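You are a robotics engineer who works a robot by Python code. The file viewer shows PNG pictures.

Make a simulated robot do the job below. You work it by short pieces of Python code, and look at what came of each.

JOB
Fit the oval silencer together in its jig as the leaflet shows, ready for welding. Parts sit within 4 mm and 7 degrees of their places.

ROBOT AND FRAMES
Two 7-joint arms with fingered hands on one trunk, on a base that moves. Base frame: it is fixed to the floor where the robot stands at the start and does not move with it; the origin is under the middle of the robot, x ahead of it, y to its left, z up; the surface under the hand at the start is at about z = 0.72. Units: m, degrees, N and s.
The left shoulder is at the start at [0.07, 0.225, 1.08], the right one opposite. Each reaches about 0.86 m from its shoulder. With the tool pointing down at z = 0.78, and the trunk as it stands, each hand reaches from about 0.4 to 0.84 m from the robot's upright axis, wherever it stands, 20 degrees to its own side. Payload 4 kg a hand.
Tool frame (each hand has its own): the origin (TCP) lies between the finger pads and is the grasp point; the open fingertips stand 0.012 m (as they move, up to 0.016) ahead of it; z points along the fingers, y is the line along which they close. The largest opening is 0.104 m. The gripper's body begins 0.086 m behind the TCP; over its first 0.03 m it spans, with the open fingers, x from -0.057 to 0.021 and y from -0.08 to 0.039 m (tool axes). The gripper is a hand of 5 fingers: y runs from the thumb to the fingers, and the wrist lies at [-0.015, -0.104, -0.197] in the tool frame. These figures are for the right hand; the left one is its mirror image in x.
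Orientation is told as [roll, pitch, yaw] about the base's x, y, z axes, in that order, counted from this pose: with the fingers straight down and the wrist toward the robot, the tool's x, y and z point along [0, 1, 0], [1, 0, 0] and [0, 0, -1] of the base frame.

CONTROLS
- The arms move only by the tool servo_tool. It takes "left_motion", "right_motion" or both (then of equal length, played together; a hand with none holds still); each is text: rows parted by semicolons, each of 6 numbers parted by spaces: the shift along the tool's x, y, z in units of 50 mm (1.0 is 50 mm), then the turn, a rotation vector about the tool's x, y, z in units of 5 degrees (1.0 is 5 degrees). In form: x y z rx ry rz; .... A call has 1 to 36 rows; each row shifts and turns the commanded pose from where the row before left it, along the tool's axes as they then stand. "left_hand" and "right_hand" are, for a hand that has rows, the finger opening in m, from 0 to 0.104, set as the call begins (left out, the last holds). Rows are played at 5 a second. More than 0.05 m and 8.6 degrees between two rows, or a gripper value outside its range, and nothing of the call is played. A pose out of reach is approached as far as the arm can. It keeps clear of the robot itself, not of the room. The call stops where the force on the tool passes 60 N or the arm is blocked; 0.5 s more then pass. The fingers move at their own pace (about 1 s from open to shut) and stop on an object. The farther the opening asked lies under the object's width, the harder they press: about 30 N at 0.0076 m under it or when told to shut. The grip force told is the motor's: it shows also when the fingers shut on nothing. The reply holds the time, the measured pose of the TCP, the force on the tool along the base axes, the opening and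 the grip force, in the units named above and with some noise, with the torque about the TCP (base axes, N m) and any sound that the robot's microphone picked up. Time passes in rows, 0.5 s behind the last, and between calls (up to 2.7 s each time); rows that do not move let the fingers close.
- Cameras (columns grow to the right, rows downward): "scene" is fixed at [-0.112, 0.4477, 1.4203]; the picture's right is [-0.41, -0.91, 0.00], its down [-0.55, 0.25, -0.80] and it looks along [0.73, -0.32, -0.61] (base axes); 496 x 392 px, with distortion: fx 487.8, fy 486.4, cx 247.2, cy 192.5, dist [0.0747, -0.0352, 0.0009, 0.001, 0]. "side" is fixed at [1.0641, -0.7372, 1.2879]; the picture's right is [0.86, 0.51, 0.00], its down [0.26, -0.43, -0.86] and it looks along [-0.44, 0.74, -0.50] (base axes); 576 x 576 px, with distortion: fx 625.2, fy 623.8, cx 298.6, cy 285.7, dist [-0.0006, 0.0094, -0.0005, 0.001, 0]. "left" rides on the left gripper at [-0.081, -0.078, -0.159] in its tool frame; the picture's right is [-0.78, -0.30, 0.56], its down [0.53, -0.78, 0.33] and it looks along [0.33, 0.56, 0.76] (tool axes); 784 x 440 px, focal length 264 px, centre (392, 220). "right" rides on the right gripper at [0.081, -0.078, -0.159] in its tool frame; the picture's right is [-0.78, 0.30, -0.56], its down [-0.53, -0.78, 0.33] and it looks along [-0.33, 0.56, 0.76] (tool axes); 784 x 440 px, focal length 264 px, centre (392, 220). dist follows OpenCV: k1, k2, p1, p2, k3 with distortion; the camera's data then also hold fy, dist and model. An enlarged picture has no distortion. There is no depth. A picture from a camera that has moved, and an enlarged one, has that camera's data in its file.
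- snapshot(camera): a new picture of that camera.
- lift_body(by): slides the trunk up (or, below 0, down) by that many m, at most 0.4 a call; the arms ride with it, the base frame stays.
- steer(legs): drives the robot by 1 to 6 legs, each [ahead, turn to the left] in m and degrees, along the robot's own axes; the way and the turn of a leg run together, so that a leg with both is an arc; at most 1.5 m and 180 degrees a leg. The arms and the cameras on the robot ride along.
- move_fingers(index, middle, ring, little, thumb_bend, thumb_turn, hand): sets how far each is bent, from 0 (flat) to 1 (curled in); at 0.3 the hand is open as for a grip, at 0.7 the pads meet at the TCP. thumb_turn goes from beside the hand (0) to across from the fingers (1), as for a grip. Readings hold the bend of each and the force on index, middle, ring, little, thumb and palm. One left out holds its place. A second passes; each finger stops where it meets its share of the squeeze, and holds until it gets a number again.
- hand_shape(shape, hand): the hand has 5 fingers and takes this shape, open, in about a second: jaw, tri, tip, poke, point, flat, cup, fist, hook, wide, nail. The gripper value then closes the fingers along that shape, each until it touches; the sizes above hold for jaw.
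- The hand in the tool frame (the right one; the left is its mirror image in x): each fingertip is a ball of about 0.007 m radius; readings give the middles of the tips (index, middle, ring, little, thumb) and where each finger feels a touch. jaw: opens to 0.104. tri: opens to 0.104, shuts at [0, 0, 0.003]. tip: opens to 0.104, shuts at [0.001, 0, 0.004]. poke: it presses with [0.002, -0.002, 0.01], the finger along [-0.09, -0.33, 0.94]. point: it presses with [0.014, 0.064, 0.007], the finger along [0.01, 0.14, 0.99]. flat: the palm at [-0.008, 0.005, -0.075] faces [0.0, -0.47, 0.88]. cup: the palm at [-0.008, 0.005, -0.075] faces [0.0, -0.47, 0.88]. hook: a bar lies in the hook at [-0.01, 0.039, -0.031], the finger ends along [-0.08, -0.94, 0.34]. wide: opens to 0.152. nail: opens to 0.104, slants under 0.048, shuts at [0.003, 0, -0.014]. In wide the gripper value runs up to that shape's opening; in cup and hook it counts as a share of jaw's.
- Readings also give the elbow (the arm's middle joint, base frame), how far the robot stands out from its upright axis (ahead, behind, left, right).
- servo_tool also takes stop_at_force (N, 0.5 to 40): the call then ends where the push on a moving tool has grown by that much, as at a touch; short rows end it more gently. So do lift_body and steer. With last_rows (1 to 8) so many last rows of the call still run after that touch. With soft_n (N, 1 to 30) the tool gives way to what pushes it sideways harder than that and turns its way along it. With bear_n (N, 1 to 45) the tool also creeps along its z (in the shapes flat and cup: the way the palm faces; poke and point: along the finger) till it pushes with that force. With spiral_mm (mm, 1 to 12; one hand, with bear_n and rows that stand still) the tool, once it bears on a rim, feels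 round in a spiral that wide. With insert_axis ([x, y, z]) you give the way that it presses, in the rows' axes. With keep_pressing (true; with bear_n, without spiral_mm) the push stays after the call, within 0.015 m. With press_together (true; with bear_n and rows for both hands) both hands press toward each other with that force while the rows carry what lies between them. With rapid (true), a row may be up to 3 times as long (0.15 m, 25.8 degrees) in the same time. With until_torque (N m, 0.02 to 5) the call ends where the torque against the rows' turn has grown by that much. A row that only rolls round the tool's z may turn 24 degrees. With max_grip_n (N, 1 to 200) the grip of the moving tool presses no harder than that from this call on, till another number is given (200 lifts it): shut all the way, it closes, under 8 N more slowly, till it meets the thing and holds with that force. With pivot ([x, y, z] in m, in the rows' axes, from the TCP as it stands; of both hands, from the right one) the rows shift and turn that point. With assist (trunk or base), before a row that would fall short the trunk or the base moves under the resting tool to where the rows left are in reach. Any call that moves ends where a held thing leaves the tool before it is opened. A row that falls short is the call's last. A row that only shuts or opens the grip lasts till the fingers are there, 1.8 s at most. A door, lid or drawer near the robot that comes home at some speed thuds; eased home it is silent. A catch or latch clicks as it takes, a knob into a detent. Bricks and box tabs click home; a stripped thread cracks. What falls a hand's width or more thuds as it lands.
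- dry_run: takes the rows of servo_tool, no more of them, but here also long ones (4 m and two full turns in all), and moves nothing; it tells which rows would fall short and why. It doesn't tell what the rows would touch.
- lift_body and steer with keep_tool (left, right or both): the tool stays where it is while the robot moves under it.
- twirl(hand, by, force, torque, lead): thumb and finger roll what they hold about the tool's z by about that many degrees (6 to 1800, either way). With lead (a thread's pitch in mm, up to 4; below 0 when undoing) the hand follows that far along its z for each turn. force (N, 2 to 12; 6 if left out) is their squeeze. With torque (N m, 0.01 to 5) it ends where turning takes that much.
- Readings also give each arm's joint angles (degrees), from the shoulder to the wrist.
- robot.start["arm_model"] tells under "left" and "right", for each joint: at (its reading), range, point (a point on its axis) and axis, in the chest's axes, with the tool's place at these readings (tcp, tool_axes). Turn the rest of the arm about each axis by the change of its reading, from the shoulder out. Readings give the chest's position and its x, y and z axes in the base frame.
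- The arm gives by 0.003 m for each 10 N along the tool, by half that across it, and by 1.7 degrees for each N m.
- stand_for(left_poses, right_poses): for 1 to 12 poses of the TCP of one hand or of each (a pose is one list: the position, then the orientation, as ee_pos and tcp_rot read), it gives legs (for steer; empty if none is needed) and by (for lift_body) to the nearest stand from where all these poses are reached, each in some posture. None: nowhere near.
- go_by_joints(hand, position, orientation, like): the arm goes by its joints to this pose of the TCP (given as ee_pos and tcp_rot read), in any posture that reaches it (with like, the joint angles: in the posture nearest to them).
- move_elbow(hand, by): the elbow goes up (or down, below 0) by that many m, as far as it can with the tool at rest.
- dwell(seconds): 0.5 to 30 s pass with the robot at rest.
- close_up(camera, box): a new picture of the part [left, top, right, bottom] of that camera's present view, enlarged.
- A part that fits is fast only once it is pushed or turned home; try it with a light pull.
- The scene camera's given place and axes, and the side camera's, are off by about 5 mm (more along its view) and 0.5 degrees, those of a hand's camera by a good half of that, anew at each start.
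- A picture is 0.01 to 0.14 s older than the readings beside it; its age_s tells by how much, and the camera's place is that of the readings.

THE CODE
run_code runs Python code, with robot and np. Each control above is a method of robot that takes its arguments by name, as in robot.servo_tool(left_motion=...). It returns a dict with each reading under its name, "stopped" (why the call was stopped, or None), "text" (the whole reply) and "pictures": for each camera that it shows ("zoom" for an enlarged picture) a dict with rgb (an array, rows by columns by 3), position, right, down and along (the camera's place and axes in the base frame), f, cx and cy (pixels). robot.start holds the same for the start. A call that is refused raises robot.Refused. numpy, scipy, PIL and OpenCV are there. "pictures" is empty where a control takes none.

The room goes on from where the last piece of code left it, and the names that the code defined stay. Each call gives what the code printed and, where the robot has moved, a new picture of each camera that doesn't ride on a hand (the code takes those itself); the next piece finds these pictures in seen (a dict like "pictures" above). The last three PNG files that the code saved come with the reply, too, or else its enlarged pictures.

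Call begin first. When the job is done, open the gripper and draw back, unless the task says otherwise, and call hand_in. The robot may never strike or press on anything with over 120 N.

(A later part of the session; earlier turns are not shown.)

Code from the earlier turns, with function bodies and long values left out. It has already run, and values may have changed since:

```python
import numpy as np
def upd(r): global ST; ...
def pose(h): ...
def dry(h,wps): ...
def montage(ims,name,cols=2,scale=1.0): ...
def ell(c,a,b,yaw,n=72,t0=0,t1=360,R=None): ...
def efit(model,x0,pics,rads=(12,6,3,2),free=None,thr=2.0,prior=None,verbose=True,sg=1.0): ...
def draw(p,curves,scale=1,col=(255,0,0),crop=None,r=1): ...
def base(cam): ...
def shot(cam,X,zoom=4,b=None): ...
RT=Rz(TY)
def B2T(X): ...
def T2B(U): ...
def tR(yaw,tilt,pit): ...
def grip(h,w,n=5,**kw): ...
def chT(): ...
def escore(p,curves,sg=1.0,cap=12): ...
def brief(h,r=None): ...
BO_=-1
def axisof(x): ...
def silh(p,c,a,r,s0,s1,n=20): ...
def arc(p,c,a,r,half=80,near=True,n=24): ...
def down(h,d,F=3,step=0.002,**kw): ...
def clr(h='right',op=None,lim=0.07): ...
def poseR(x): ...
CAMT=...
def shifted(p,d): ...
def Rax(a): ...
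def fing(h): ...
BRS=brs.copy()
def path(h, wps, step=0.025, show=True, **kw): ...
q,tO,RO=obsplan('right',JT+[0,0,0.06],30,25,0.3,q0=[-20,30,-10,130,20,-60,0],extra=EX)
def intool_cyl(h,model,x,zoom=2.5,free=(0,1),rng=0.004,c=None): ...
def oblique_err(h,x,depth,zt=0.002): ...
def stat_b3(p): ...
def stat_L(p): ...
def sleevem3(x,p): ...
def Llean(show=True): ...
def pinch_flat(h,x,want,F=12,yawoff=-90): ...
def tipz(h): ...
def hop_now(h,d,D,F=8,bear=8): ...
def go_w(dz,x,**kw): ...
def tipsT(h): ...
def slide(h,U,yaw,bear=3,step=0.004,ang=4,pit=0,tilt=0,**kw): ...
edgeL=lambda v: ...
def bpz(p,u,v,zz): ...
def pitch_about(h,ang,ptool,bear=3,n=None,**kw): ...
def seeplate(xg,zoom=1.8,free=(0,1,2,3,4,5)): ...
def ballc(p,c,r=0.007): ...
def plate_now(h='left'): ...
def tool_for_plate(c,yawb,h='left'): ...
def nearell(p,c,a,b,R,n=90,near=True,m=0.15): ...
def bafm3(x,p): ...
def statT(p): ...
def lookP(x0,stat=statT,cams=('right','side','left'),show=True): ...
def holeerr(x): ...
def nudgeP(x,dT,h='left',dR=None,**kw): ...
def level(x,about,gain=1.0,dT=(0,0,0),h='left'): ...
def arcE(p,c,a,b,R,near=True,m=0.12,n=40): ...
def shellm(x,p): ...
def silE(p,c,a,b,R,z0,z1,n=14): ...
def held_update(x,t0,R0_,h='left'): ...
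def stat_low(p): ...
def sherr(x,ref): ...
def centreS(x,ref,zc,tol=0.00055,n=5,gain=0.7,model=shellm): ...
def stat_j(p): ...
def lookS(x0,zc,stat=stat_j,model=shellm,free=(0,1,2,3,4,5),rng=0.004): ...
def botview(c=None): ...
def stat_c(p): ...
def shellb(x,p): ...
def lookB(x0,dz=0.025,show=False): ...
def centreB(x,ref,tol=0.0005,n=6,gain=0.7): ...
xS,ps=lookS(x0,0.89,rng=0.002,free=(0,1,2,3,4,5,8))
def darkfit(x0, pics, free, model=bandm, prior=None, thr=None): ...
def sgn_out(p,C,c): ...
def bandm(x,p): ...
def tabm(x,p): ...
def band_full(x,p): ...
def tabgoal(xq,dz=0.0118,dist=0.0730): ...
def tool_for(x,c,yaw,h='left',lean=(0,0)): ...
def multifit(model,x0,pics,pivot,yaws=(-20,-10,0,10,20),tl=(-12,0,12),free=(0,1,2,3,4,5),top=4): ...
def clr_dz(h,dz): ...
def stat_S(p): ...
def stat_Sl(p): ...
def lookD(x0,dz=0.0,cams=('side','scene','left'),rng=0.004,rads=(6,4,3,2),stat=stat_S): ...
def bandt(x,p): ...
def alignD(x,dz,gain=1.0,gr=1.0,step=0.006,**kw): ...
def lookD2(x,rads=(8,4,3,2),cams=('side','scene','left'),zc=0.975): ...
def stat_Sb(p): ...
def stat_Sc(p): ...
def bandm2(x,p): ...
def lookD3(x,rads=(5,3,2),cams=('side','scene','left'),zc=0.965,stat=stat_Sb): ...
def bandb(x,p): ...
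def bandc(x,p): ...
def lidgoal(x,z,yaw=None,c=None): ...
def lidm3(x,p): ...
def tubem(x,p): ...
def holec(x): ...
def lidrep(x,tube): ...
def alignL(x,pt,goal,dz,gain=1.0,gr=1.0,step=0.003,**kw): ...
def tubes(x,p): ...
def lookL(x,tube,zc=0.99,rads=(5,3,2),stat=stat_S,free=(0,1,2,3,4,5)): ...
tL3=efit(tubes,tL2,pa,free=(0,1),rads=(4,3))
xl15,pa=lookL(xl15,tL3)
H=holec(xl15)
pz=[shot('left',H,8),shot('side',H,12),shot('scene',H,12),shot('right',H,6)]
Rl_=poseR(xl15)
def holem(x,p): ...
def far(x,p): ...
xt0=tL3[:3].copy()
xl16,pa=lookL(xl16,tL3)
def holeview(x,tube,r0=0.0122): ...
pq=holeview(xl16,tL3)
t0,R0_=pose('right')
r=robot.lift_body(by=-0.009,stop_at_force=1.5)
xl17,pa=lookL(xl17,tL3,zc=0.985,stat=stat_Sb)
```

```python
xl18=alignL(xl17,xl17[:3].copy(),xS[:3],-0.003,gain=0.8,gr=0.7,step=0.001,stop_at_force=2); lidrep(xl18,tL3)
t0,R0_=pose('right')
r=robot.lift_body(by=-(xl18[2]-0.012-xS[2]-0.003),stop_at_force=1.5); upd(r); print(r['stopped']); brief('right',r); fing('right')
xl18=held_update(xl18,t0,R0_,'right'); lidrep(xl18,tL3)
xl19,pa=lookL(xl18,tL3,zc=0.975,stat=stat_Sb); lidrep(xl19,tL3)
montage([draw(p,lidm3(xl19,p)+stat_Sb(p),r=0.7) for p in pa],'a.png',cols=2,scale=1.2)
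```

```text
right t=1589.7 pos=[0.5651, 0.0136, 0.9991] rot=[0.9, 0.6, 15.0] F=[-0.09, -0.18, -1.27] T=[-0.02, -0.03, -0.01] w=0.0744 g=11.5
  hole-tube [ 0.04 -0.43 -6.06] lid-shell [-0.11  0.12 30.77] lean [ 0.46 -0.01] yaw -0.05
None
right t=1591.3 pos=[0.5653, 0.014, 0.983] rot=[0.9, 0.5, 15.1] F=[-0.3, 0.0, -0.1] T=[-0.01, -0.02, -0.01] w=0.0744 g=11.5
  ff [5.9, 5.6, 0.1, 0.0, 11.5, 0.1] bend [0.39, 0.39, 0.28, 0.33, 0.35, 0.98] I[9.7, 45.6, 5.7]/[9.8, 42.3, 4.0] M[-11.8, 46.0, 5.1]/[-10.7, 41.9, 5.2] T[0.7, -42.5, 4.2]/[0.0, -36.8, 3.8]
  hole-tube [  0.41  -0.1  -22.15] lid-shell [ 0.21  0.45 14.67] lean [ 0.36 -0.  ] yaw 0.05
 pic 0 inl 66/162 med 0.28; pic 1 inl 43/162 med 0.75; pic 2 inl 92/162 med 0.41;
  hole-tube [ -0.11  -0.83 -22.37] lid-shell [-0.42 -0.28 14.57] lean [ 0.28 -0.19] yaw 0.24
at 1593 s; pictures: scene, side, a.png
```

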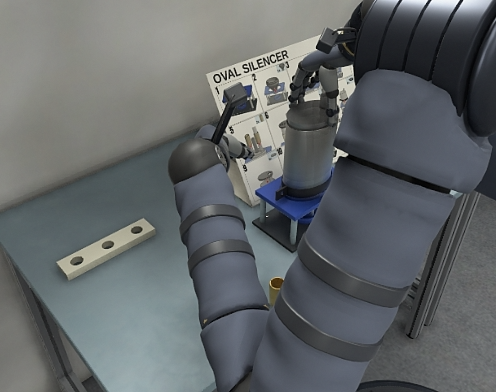

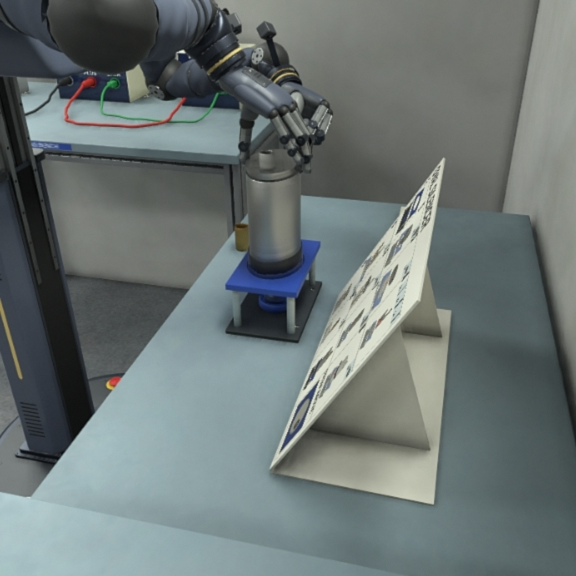

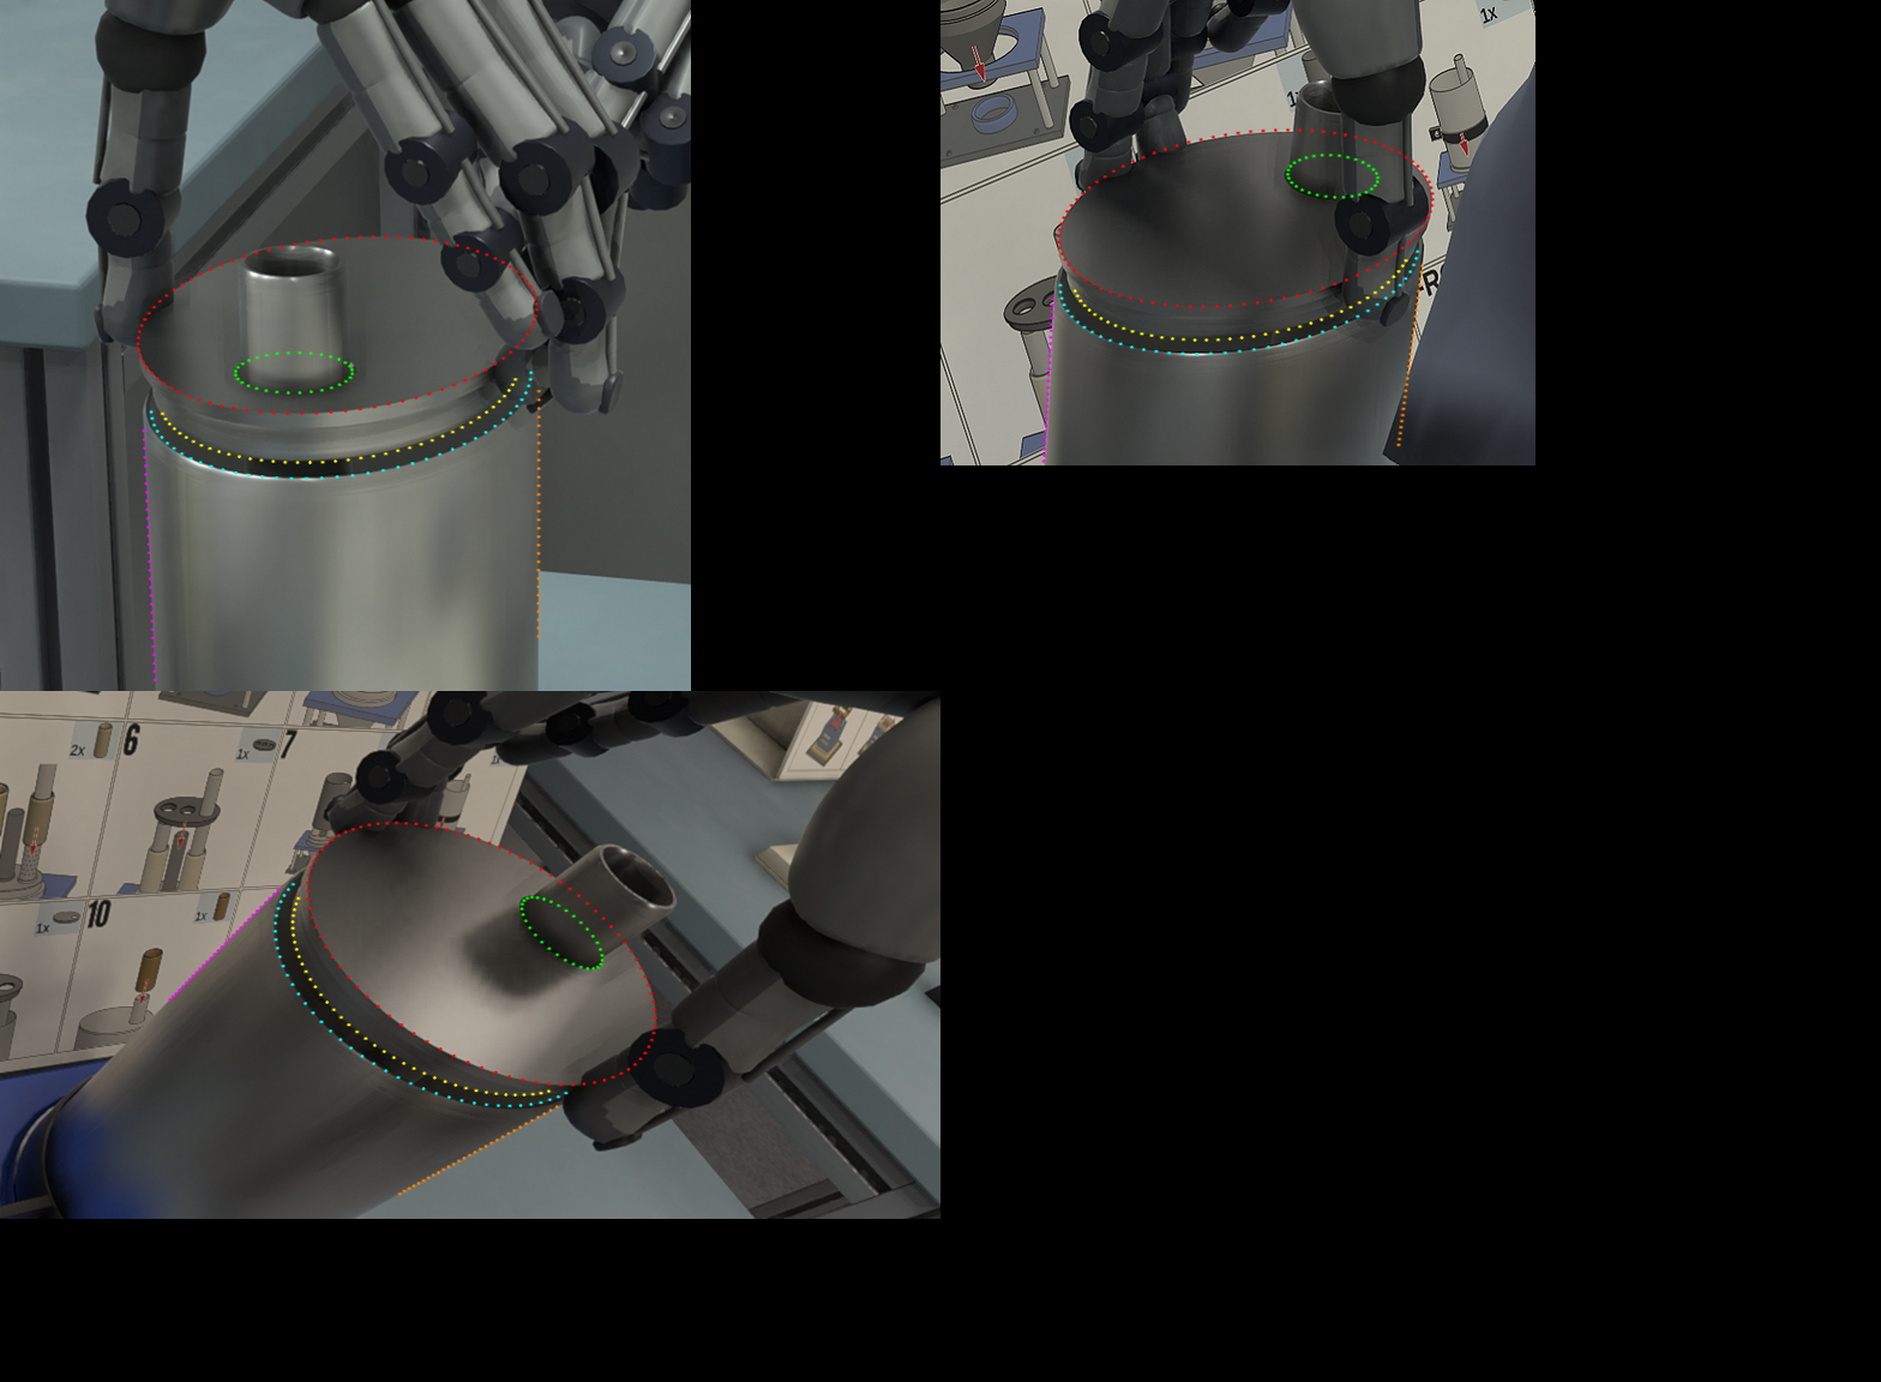

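```python
t0,R0_=pose('right')
r=robot.lift_body(by=-0.0105,stop_at_force=2.5); upd(r); print(r['stopped']); brief('right',r); fing('right')
xl20=held_update(xl19,t0,R0_,'right'); lidrep(xl20,tL3)
X=np.r_[xS[:2],0.972]
montage([shot('side',X,6),shot('scene',X,6),shot('left',X,3)],'a.png',cols=2,scale=1.2)
```

```text
None
right t=1596.3 pos=[0.5652, 0.0133, 0.9717] rot=[0.9, 0.5, 15.1] F=[0.1, -0.6, -1.8] T=[-0.01, -0.02, -0.01] w=0.0737 g=11.4
  ff [6.1, 5.3, 0.0, 0.0, 11.2, 0.0] bend [0.39, 0.4, 0.28, 0.33, 0.35, 0.98] I[9.7, 45.6, 5.7]/[9.7, 41.9, 4.4] M[-11.8, 46.0, 5.1]/[-11.0, 42.3, 4.8] T[1.7, -42.1, 4.6]/[-0.2, -36.4, 3.9]
  hole-tube [ -0.41  -1.47 -33.67] lid-shell [-0.73 -0.91  3.27] lean [ 0.28 -0.19] yaw 0.24
at 1597 s; pictures: scene, side, a.png
```

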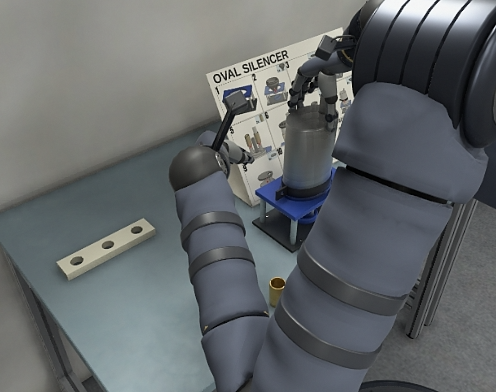

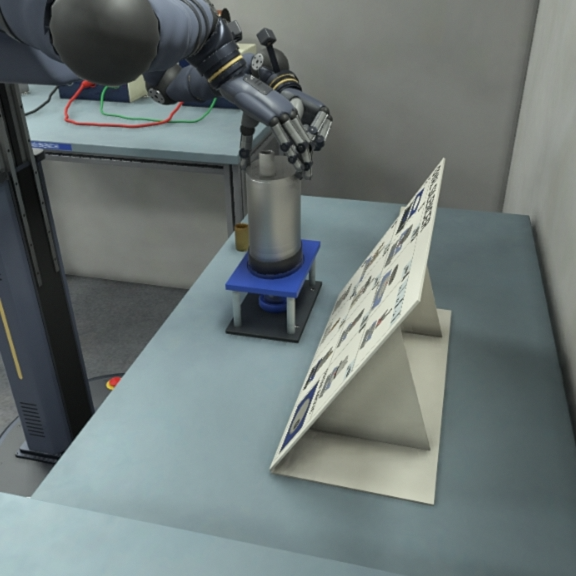

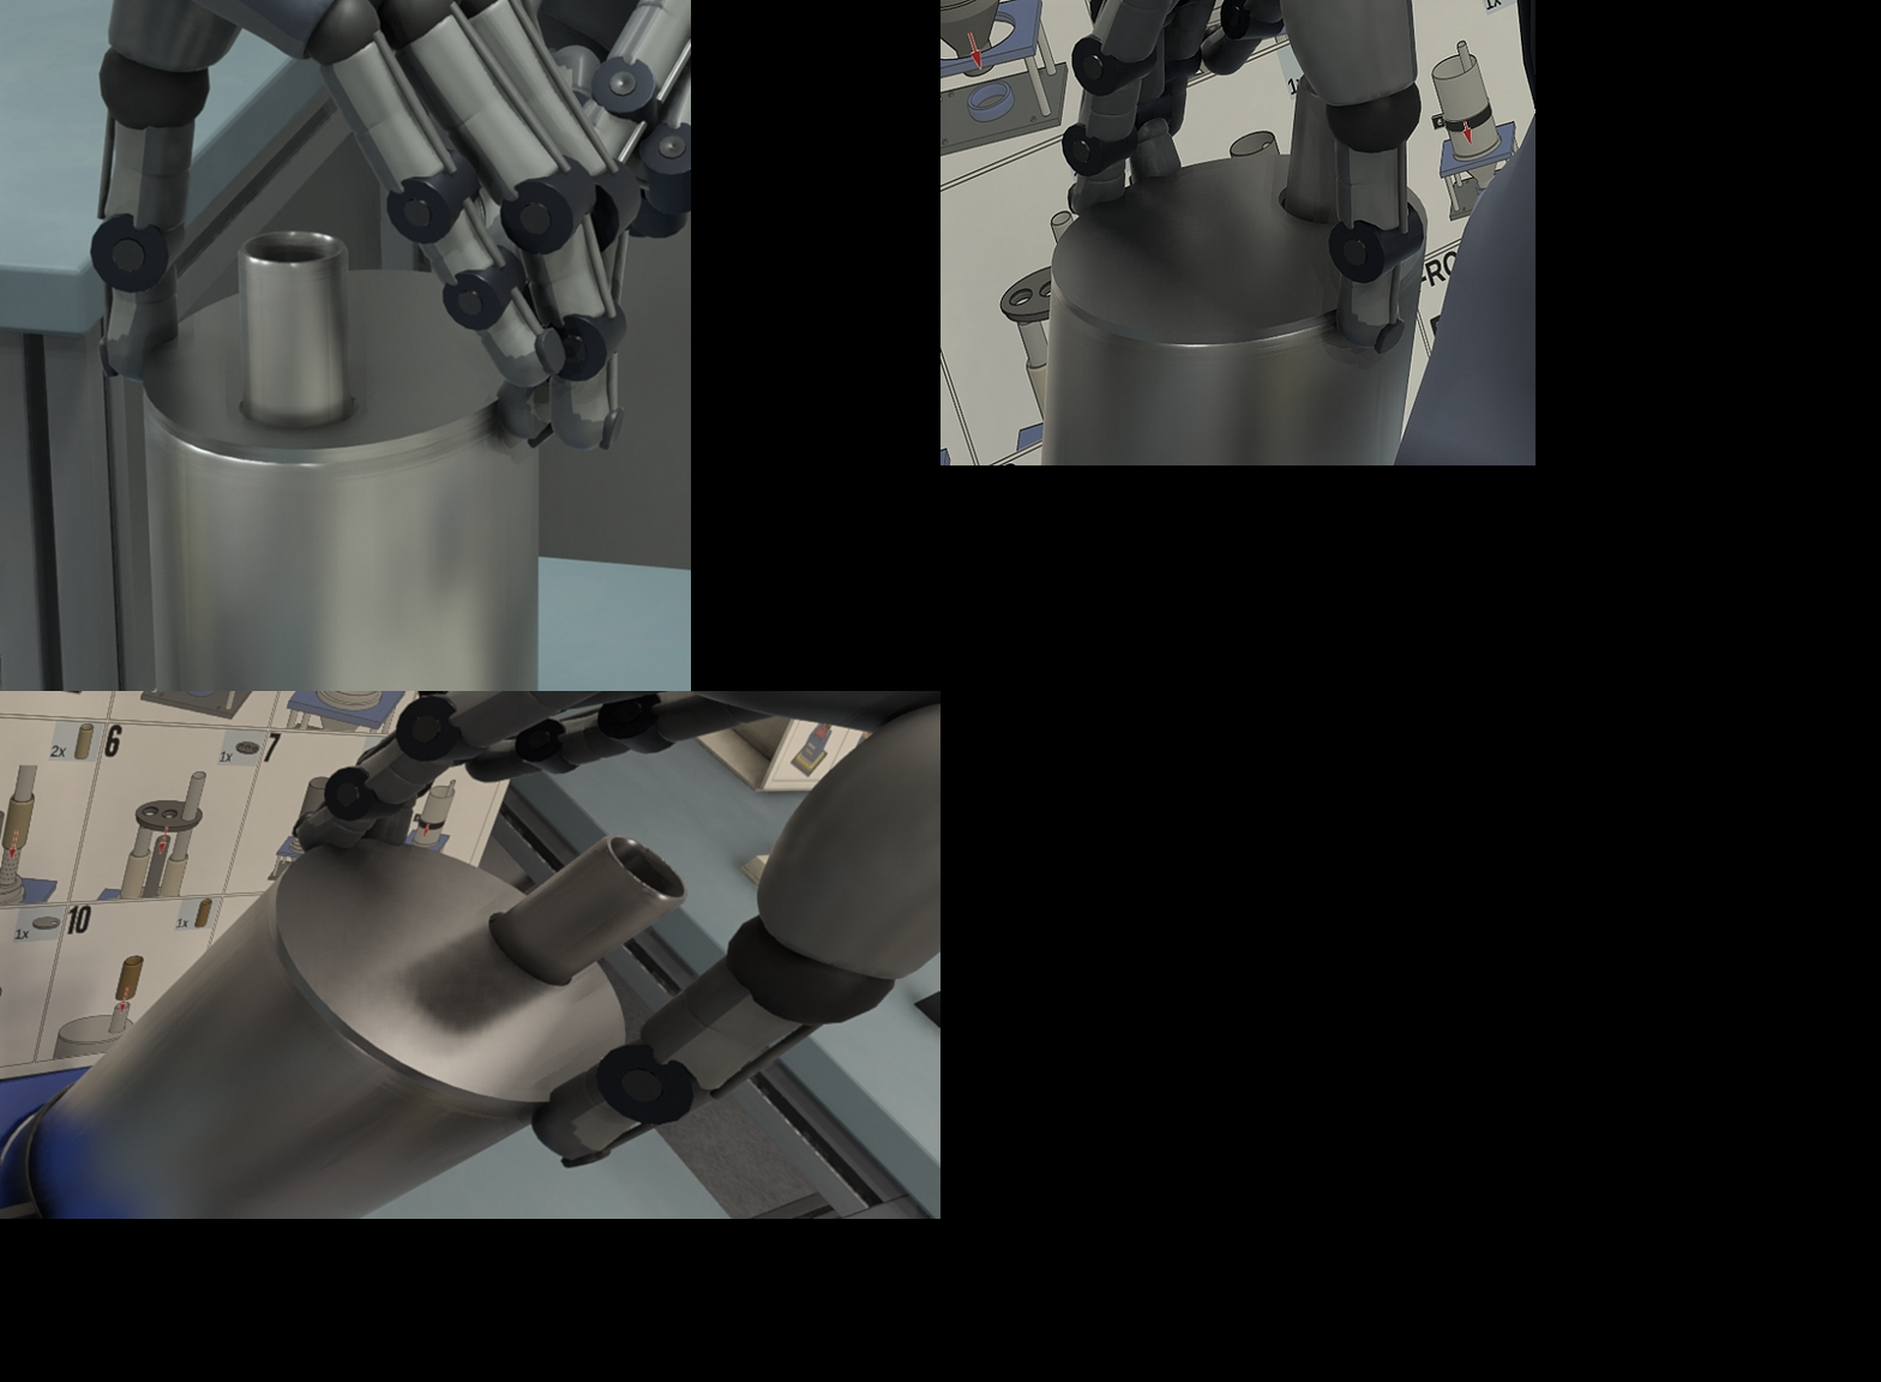

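```python
r=grip('right',0.10,7); brief('right',r); fing('right')
r=down('right',-0.075,F=2.5,step=0.005); clr('right')
xl21=xl20.copy(); xl21[:2]=xS[:2]; xl21[2]=xS[2]+0.003; xl21[3:5]=0
def lidm4(x,p):
    R=poseR(x); c=x[:3]; n=R[:,2]
    return [ell(c,x[6],x[7],0,90,R=R),arcE(p,c-n*0.003,x[6],x[7],R,True,0.2,40)]
X=np.r_[xS[:2],0.972]
pp=[shot('side',X,6),shot('scene',X,6),shot('left',X,3),shot('right',X,2.5)]
montage(pp,'a.png',cols=2,scale=1.2)
```

```text
right t=1601.4 pos=[0.565, 0.0133, 0.9721] rot=[0.9, 0.5, 15.1] F=[0.31, -0.07, -0.31] T=[-0.02, 0.01, -0.02] w=0.0985 g=0.0
  ff [0.0, 0.0, 0.1, 0.1, 0.1, 0.0] bend [0.33, 0.32, 0.31, 0.35, 0.32, 0.97] I[6.6, 56.3, 3.0]/None M[-9.8, 55.6, 3.9]/None T[0.0, -58.2, 2.4]/None
right t=1605.0 pos=[0.5648, 0.0133, 1.0485] rot=[0.9, 0.5, 15.1] F=[0.3, 0.3, 0.4] T=[0.03, 0.03, 0.03] w=0.0985 g=0.1
  T [ 0.5424 -0.1581  1.0485] elbow [ 0.49 -0.48  1.24] q [87, 32, -90, 134, 51, -98, 102] {'tubeL': (0.052, 1)}
at 1606 s; pictures: scene, side, a.png
```

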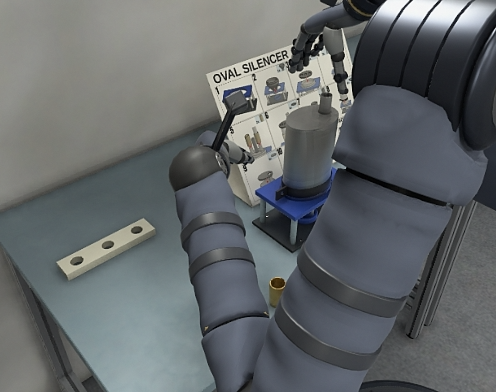

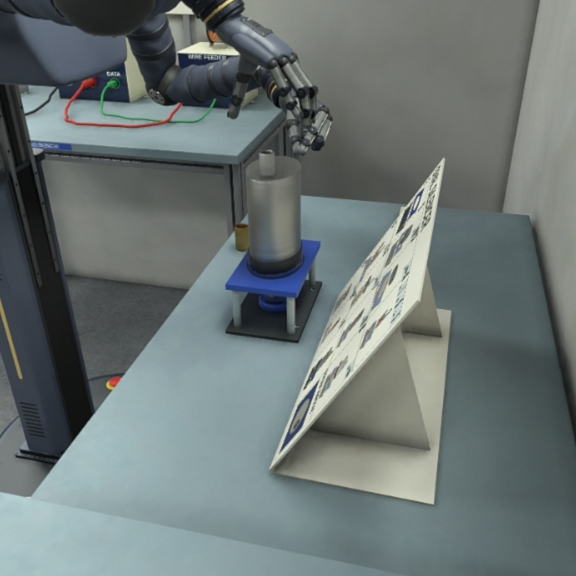

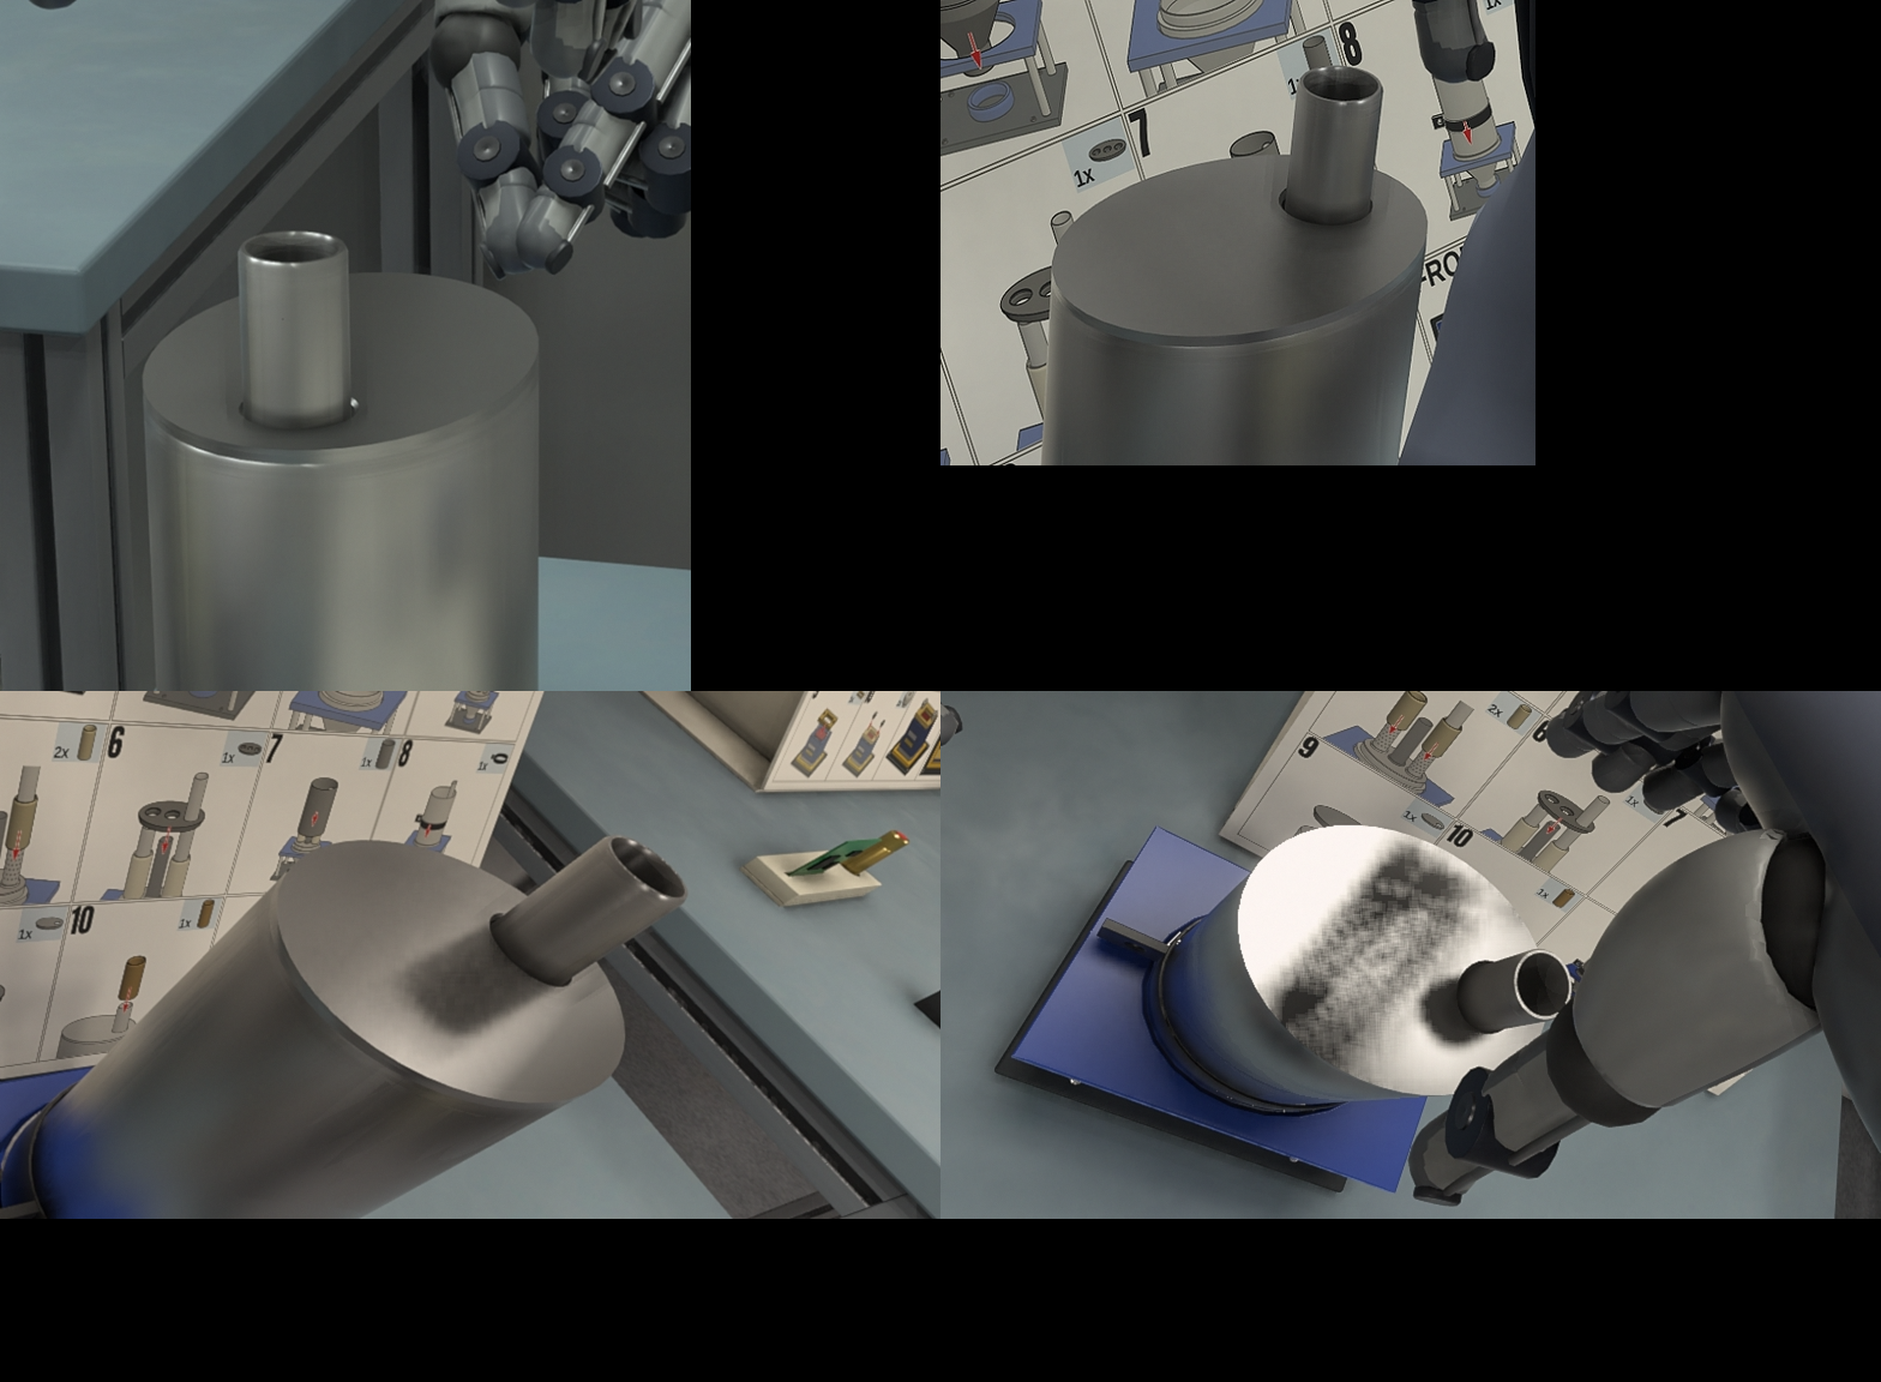

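```python
print(BRS, tO, RO, chT())
r=path('right',[([0.56,-0.27,1.05],-5,0,0),([0.53,-0.34,1.0],-5,0,0)],step=0.02)
br=base('right')
P1=T2B(np.array([0.66,-0.37,0.765])); 
pp=[shot('right',P1,2.5,b=br),shot('right',T2B(np.array([0.66,-0.26,0.765])),4,b=br),shot('scene',BRS[:3] if not isinstance(BRS,dict) else T2B(np.array([0.421,0.042,0.75])),8),shot('side',T2B(np.array([0.421,0.042,0.75])),10)]
montage(pp,'a.png',cols=2,scale=1.2)
```

```text
[0.3894 0.1692 0.771  0.0122] [ 0.4719 -0.3137  0.8866] [[-0.1347  0.8555  0.5001]
 [ 0.9137 -0.0881  0.3968]
 [ 0.3835  0.5104 -0.7697]] (array([ 0.1231, -0.0981,  1.2602]), array([[ 1.   , -0.004,  0.   ],
       [ 0.004,  1.   ,  0.   ],
       [ 0.   ,  0.   ,  1.   ]]))
  T [ 0.5596 -0.2694  1.0489] elbow [ 0.4  -0.58  1.26] q [88, 55, -92, 138, 50, -88, 90] {}
  T [ 0.5309 -0.3395  1.001 ] elbow [ 0.31 -0.63  1.24] q [81, 73, -96, 143, 39, -77, 83] {}
at 1613 s; pictures: scene, side, a.png
```

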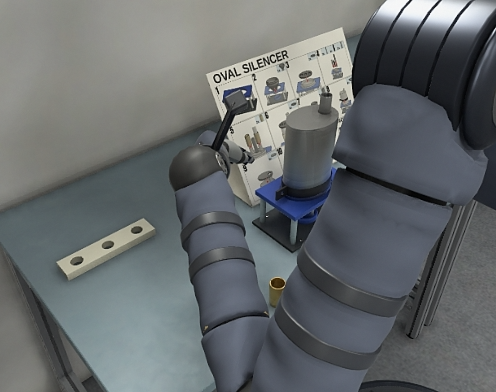

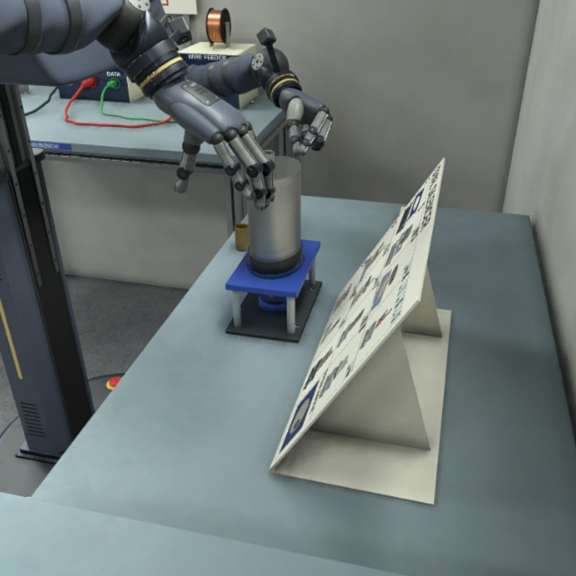

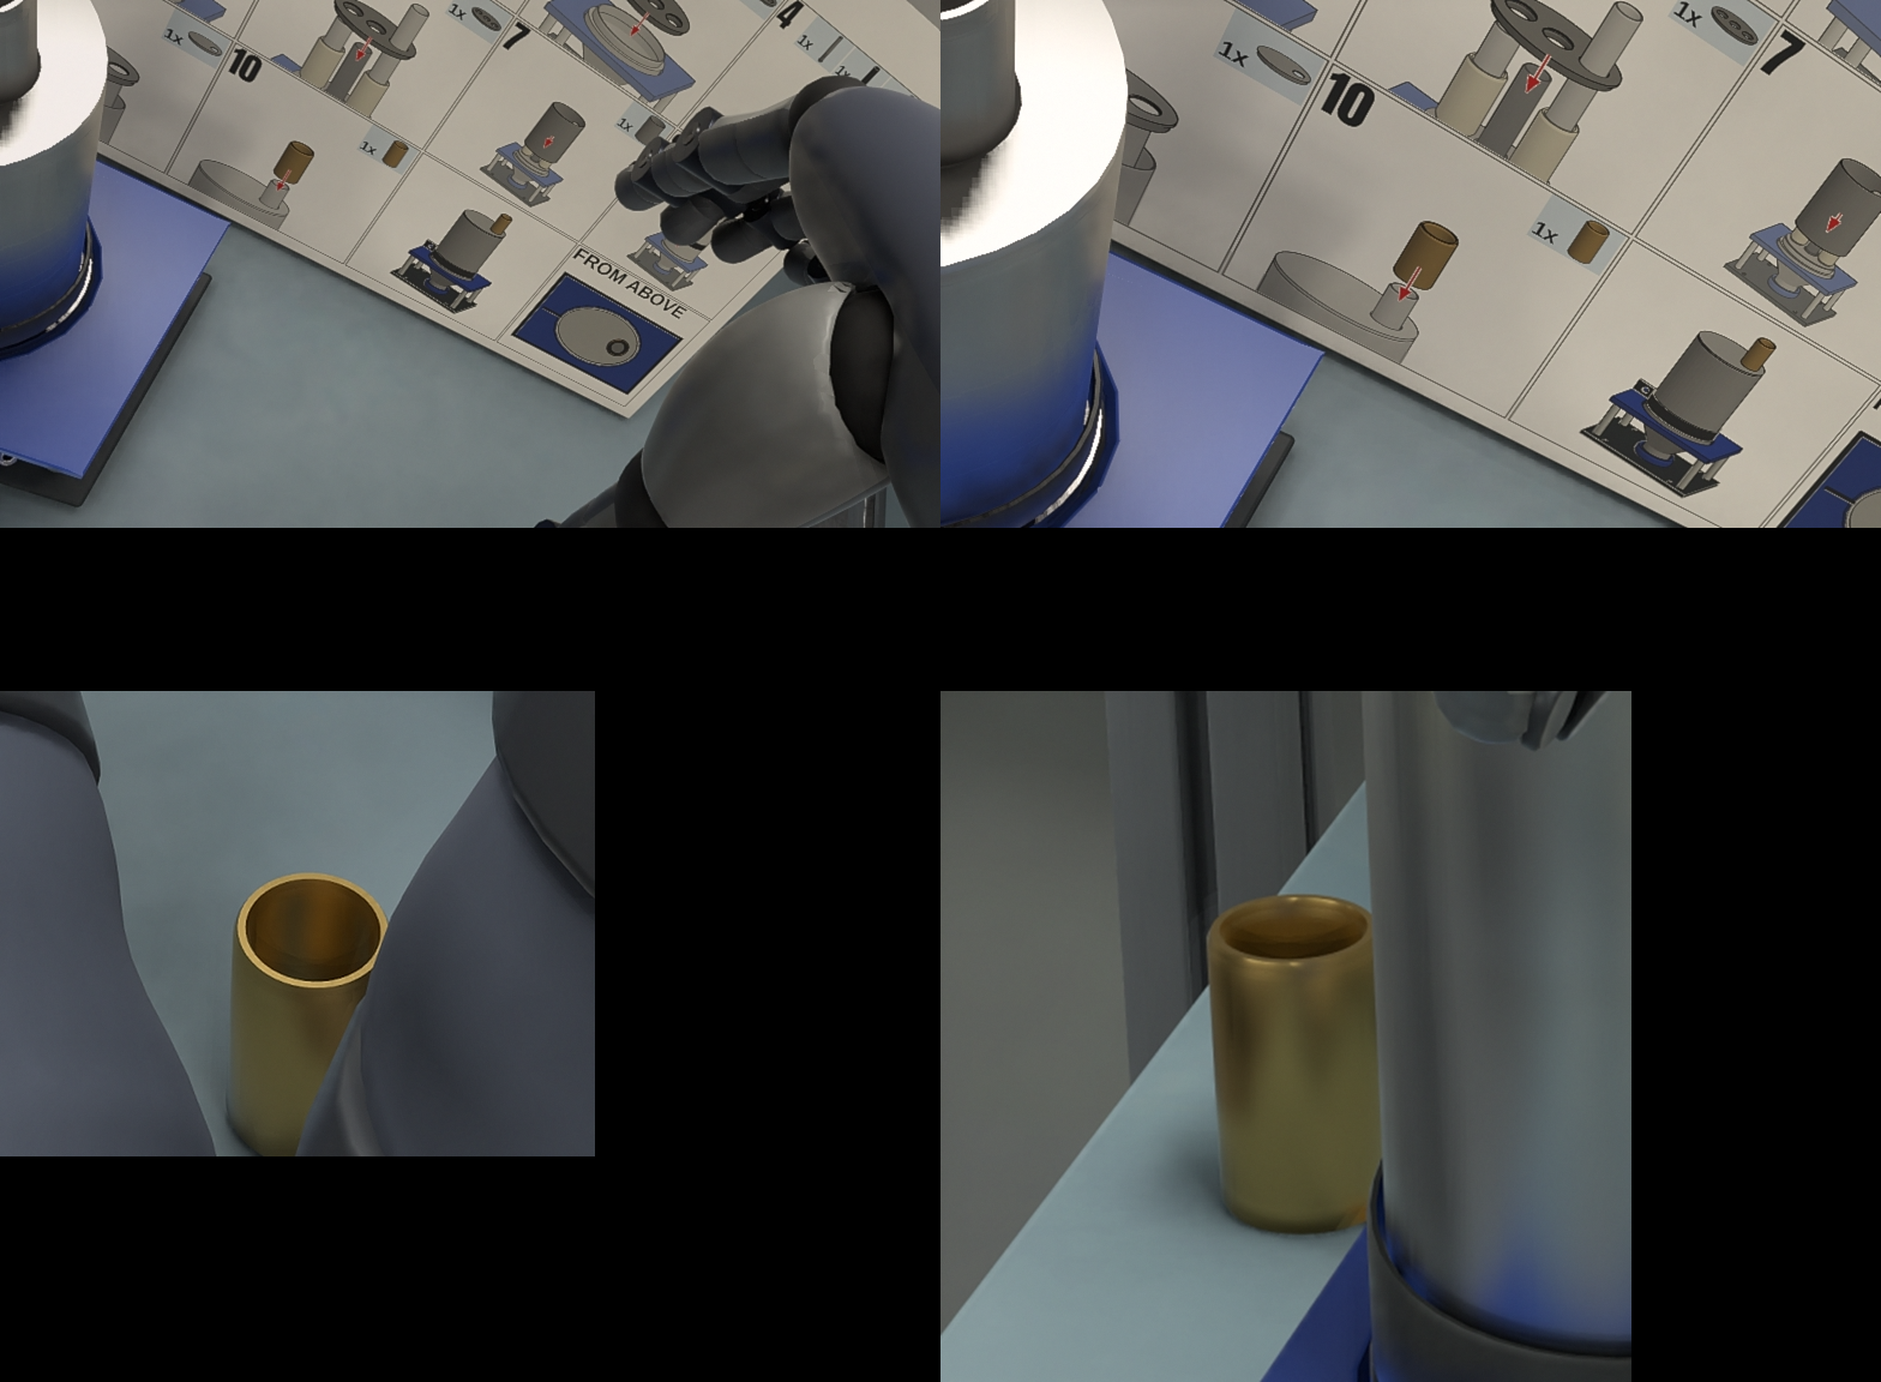

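```python
r=robot.lift_body(by=0.07); upd(r); clr('left'); clr('right'); print(chT()[0])
for yaw in (-10,-25,-40):
    W=[(T2B(np.array(U)),RT@tR(yaw,tl_,0)) for U,tl_ in (([0.50,0.05,0.98],-25),([0.43,0.045,0.88],0),([0.421,0.042,0.76],0),([0.44,0.03,0.90],0),([0.52,-0.03,1.06],0),([0.546,-0.189,1.06],0),([0.546,-0.189,1.0],0))]
    print(yaw,dry('left',W).split('\n')[0])
```

```text
T [ 0.551  -0.0006  1.0168] elbow [0.18 0.3  1.05] q [-7, 32, -11, 124, 58, -49, 38] {}
  T [ 0.532  -0.3404  1.0695] elbow [ 0.31 -0.63  1.31] q [81, 72, -97, 143, 39, -76, 83] {}
[ 0.1224 -0.0988  1.3305]
-10 every row is in reach
-25 every row is in reach
-40 every row is in reach
at 1617 s; pictures: scene, side
```

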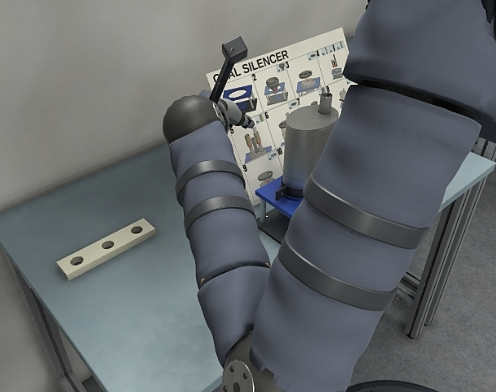

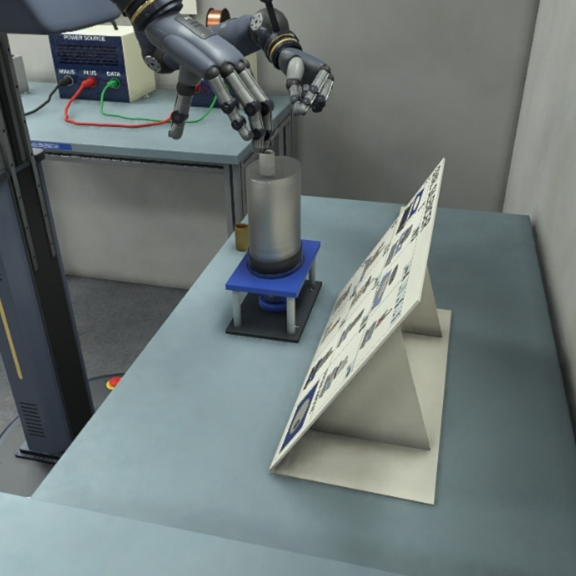

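```python
Uo=tO+[0,-0.03,0.10]; Ro=RT@RO
C=Uo+RO@CAMT['right'][0]; d=np.array([0.546,-0.189,1.0])-C; dc=d@(RO@CAMT['right'][1]); print('cam',C.round(3),'px',(dc[:2]/dc[2]*264+[392,220]).round(),'dist',np.linalg.norm(d))
r=path('right',[([0.51,-0.37,1.04],-5,20,0),(Uo,Ro)],step=0.02)
r=robot.hand_shape(shape='tri',hand='left'); upd(r)
r=path('left',[([0.50,0.05,0.98],-25,-25,0),([0.43,0.045,0.88],-25,0,0)],step=0.02)
r=grip('left',0.055,5,max_grip_n=12)
r=path('left',[([0.421,0.042,0.81],-25,0,0)],step=0.012)
xb=np.r_[T2B(np.array([0.421,0.042,0.771])),0,0,0.0142,0.0122,0.05]
def brm(x,p):
    a=axisof(x); c=x[:3]
    out=silh(p,c,a,x[5],-x[7]+0.004,-0.004)
    if (p['position']-c)@a>0.01: out.append((ell(c,x[6],x[6],0,48,R=Rax(a)),BO_))
    out.append(arc(p,c-a*x[7],a,x[5]-0.0006,60))
    return out
xb1,e,z=intool_cyl('left',brm,xb,zoom=3,rng=0.006)
psd=shot('side',xb[:3],6)
montage([draw(z,brm(xb1,z),r=0.7),draw(psd,brm(xb1,psd),r=0.7)],'a.png',cols=2,scale=1.2)
```

```text
cam [ 0.315 -0.326  1.1  ] px [240. 163.] dist 0.28683695308642104
  T [ 0.5092 -0.3683  1.0413] elbow [ 0.2  -0.66  1.33] q [72, 93, -100, 139, 36, -39, 82] {}
  T [ 0.4725 -0.345   0.9866] elbow [ 0.23 -0.65  1.29] q [54, 83, -126, 134, -69, -57, 150] {}
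  T [0.5005 0.0528 0.9813] elbow [0.2  0.37 1.1 ] q [-2, 48, -18, 128, 57, -60, 21] {}
  T [0.43   0.0418 0.88  ] elbow [0.12 0.32 1.07] q [-19, 37, -32, 132, 4, -60, 24] {}
  T [0.4194 0.043  0.8087] elbow [0.1  0.3  1.06] q [-21, 34, -34, 120, 0, -48, 24] {'brass': (0.03, 1)}
 pic 0 inl 69/112 med 0.20;
  top in tool [-0.07  3.26 37.69] axis [ 0.002 -0.003 -1.   ] tilt [0. 0.] z 0.7710
at 1631 s; pictures: scene, side, a.png
```

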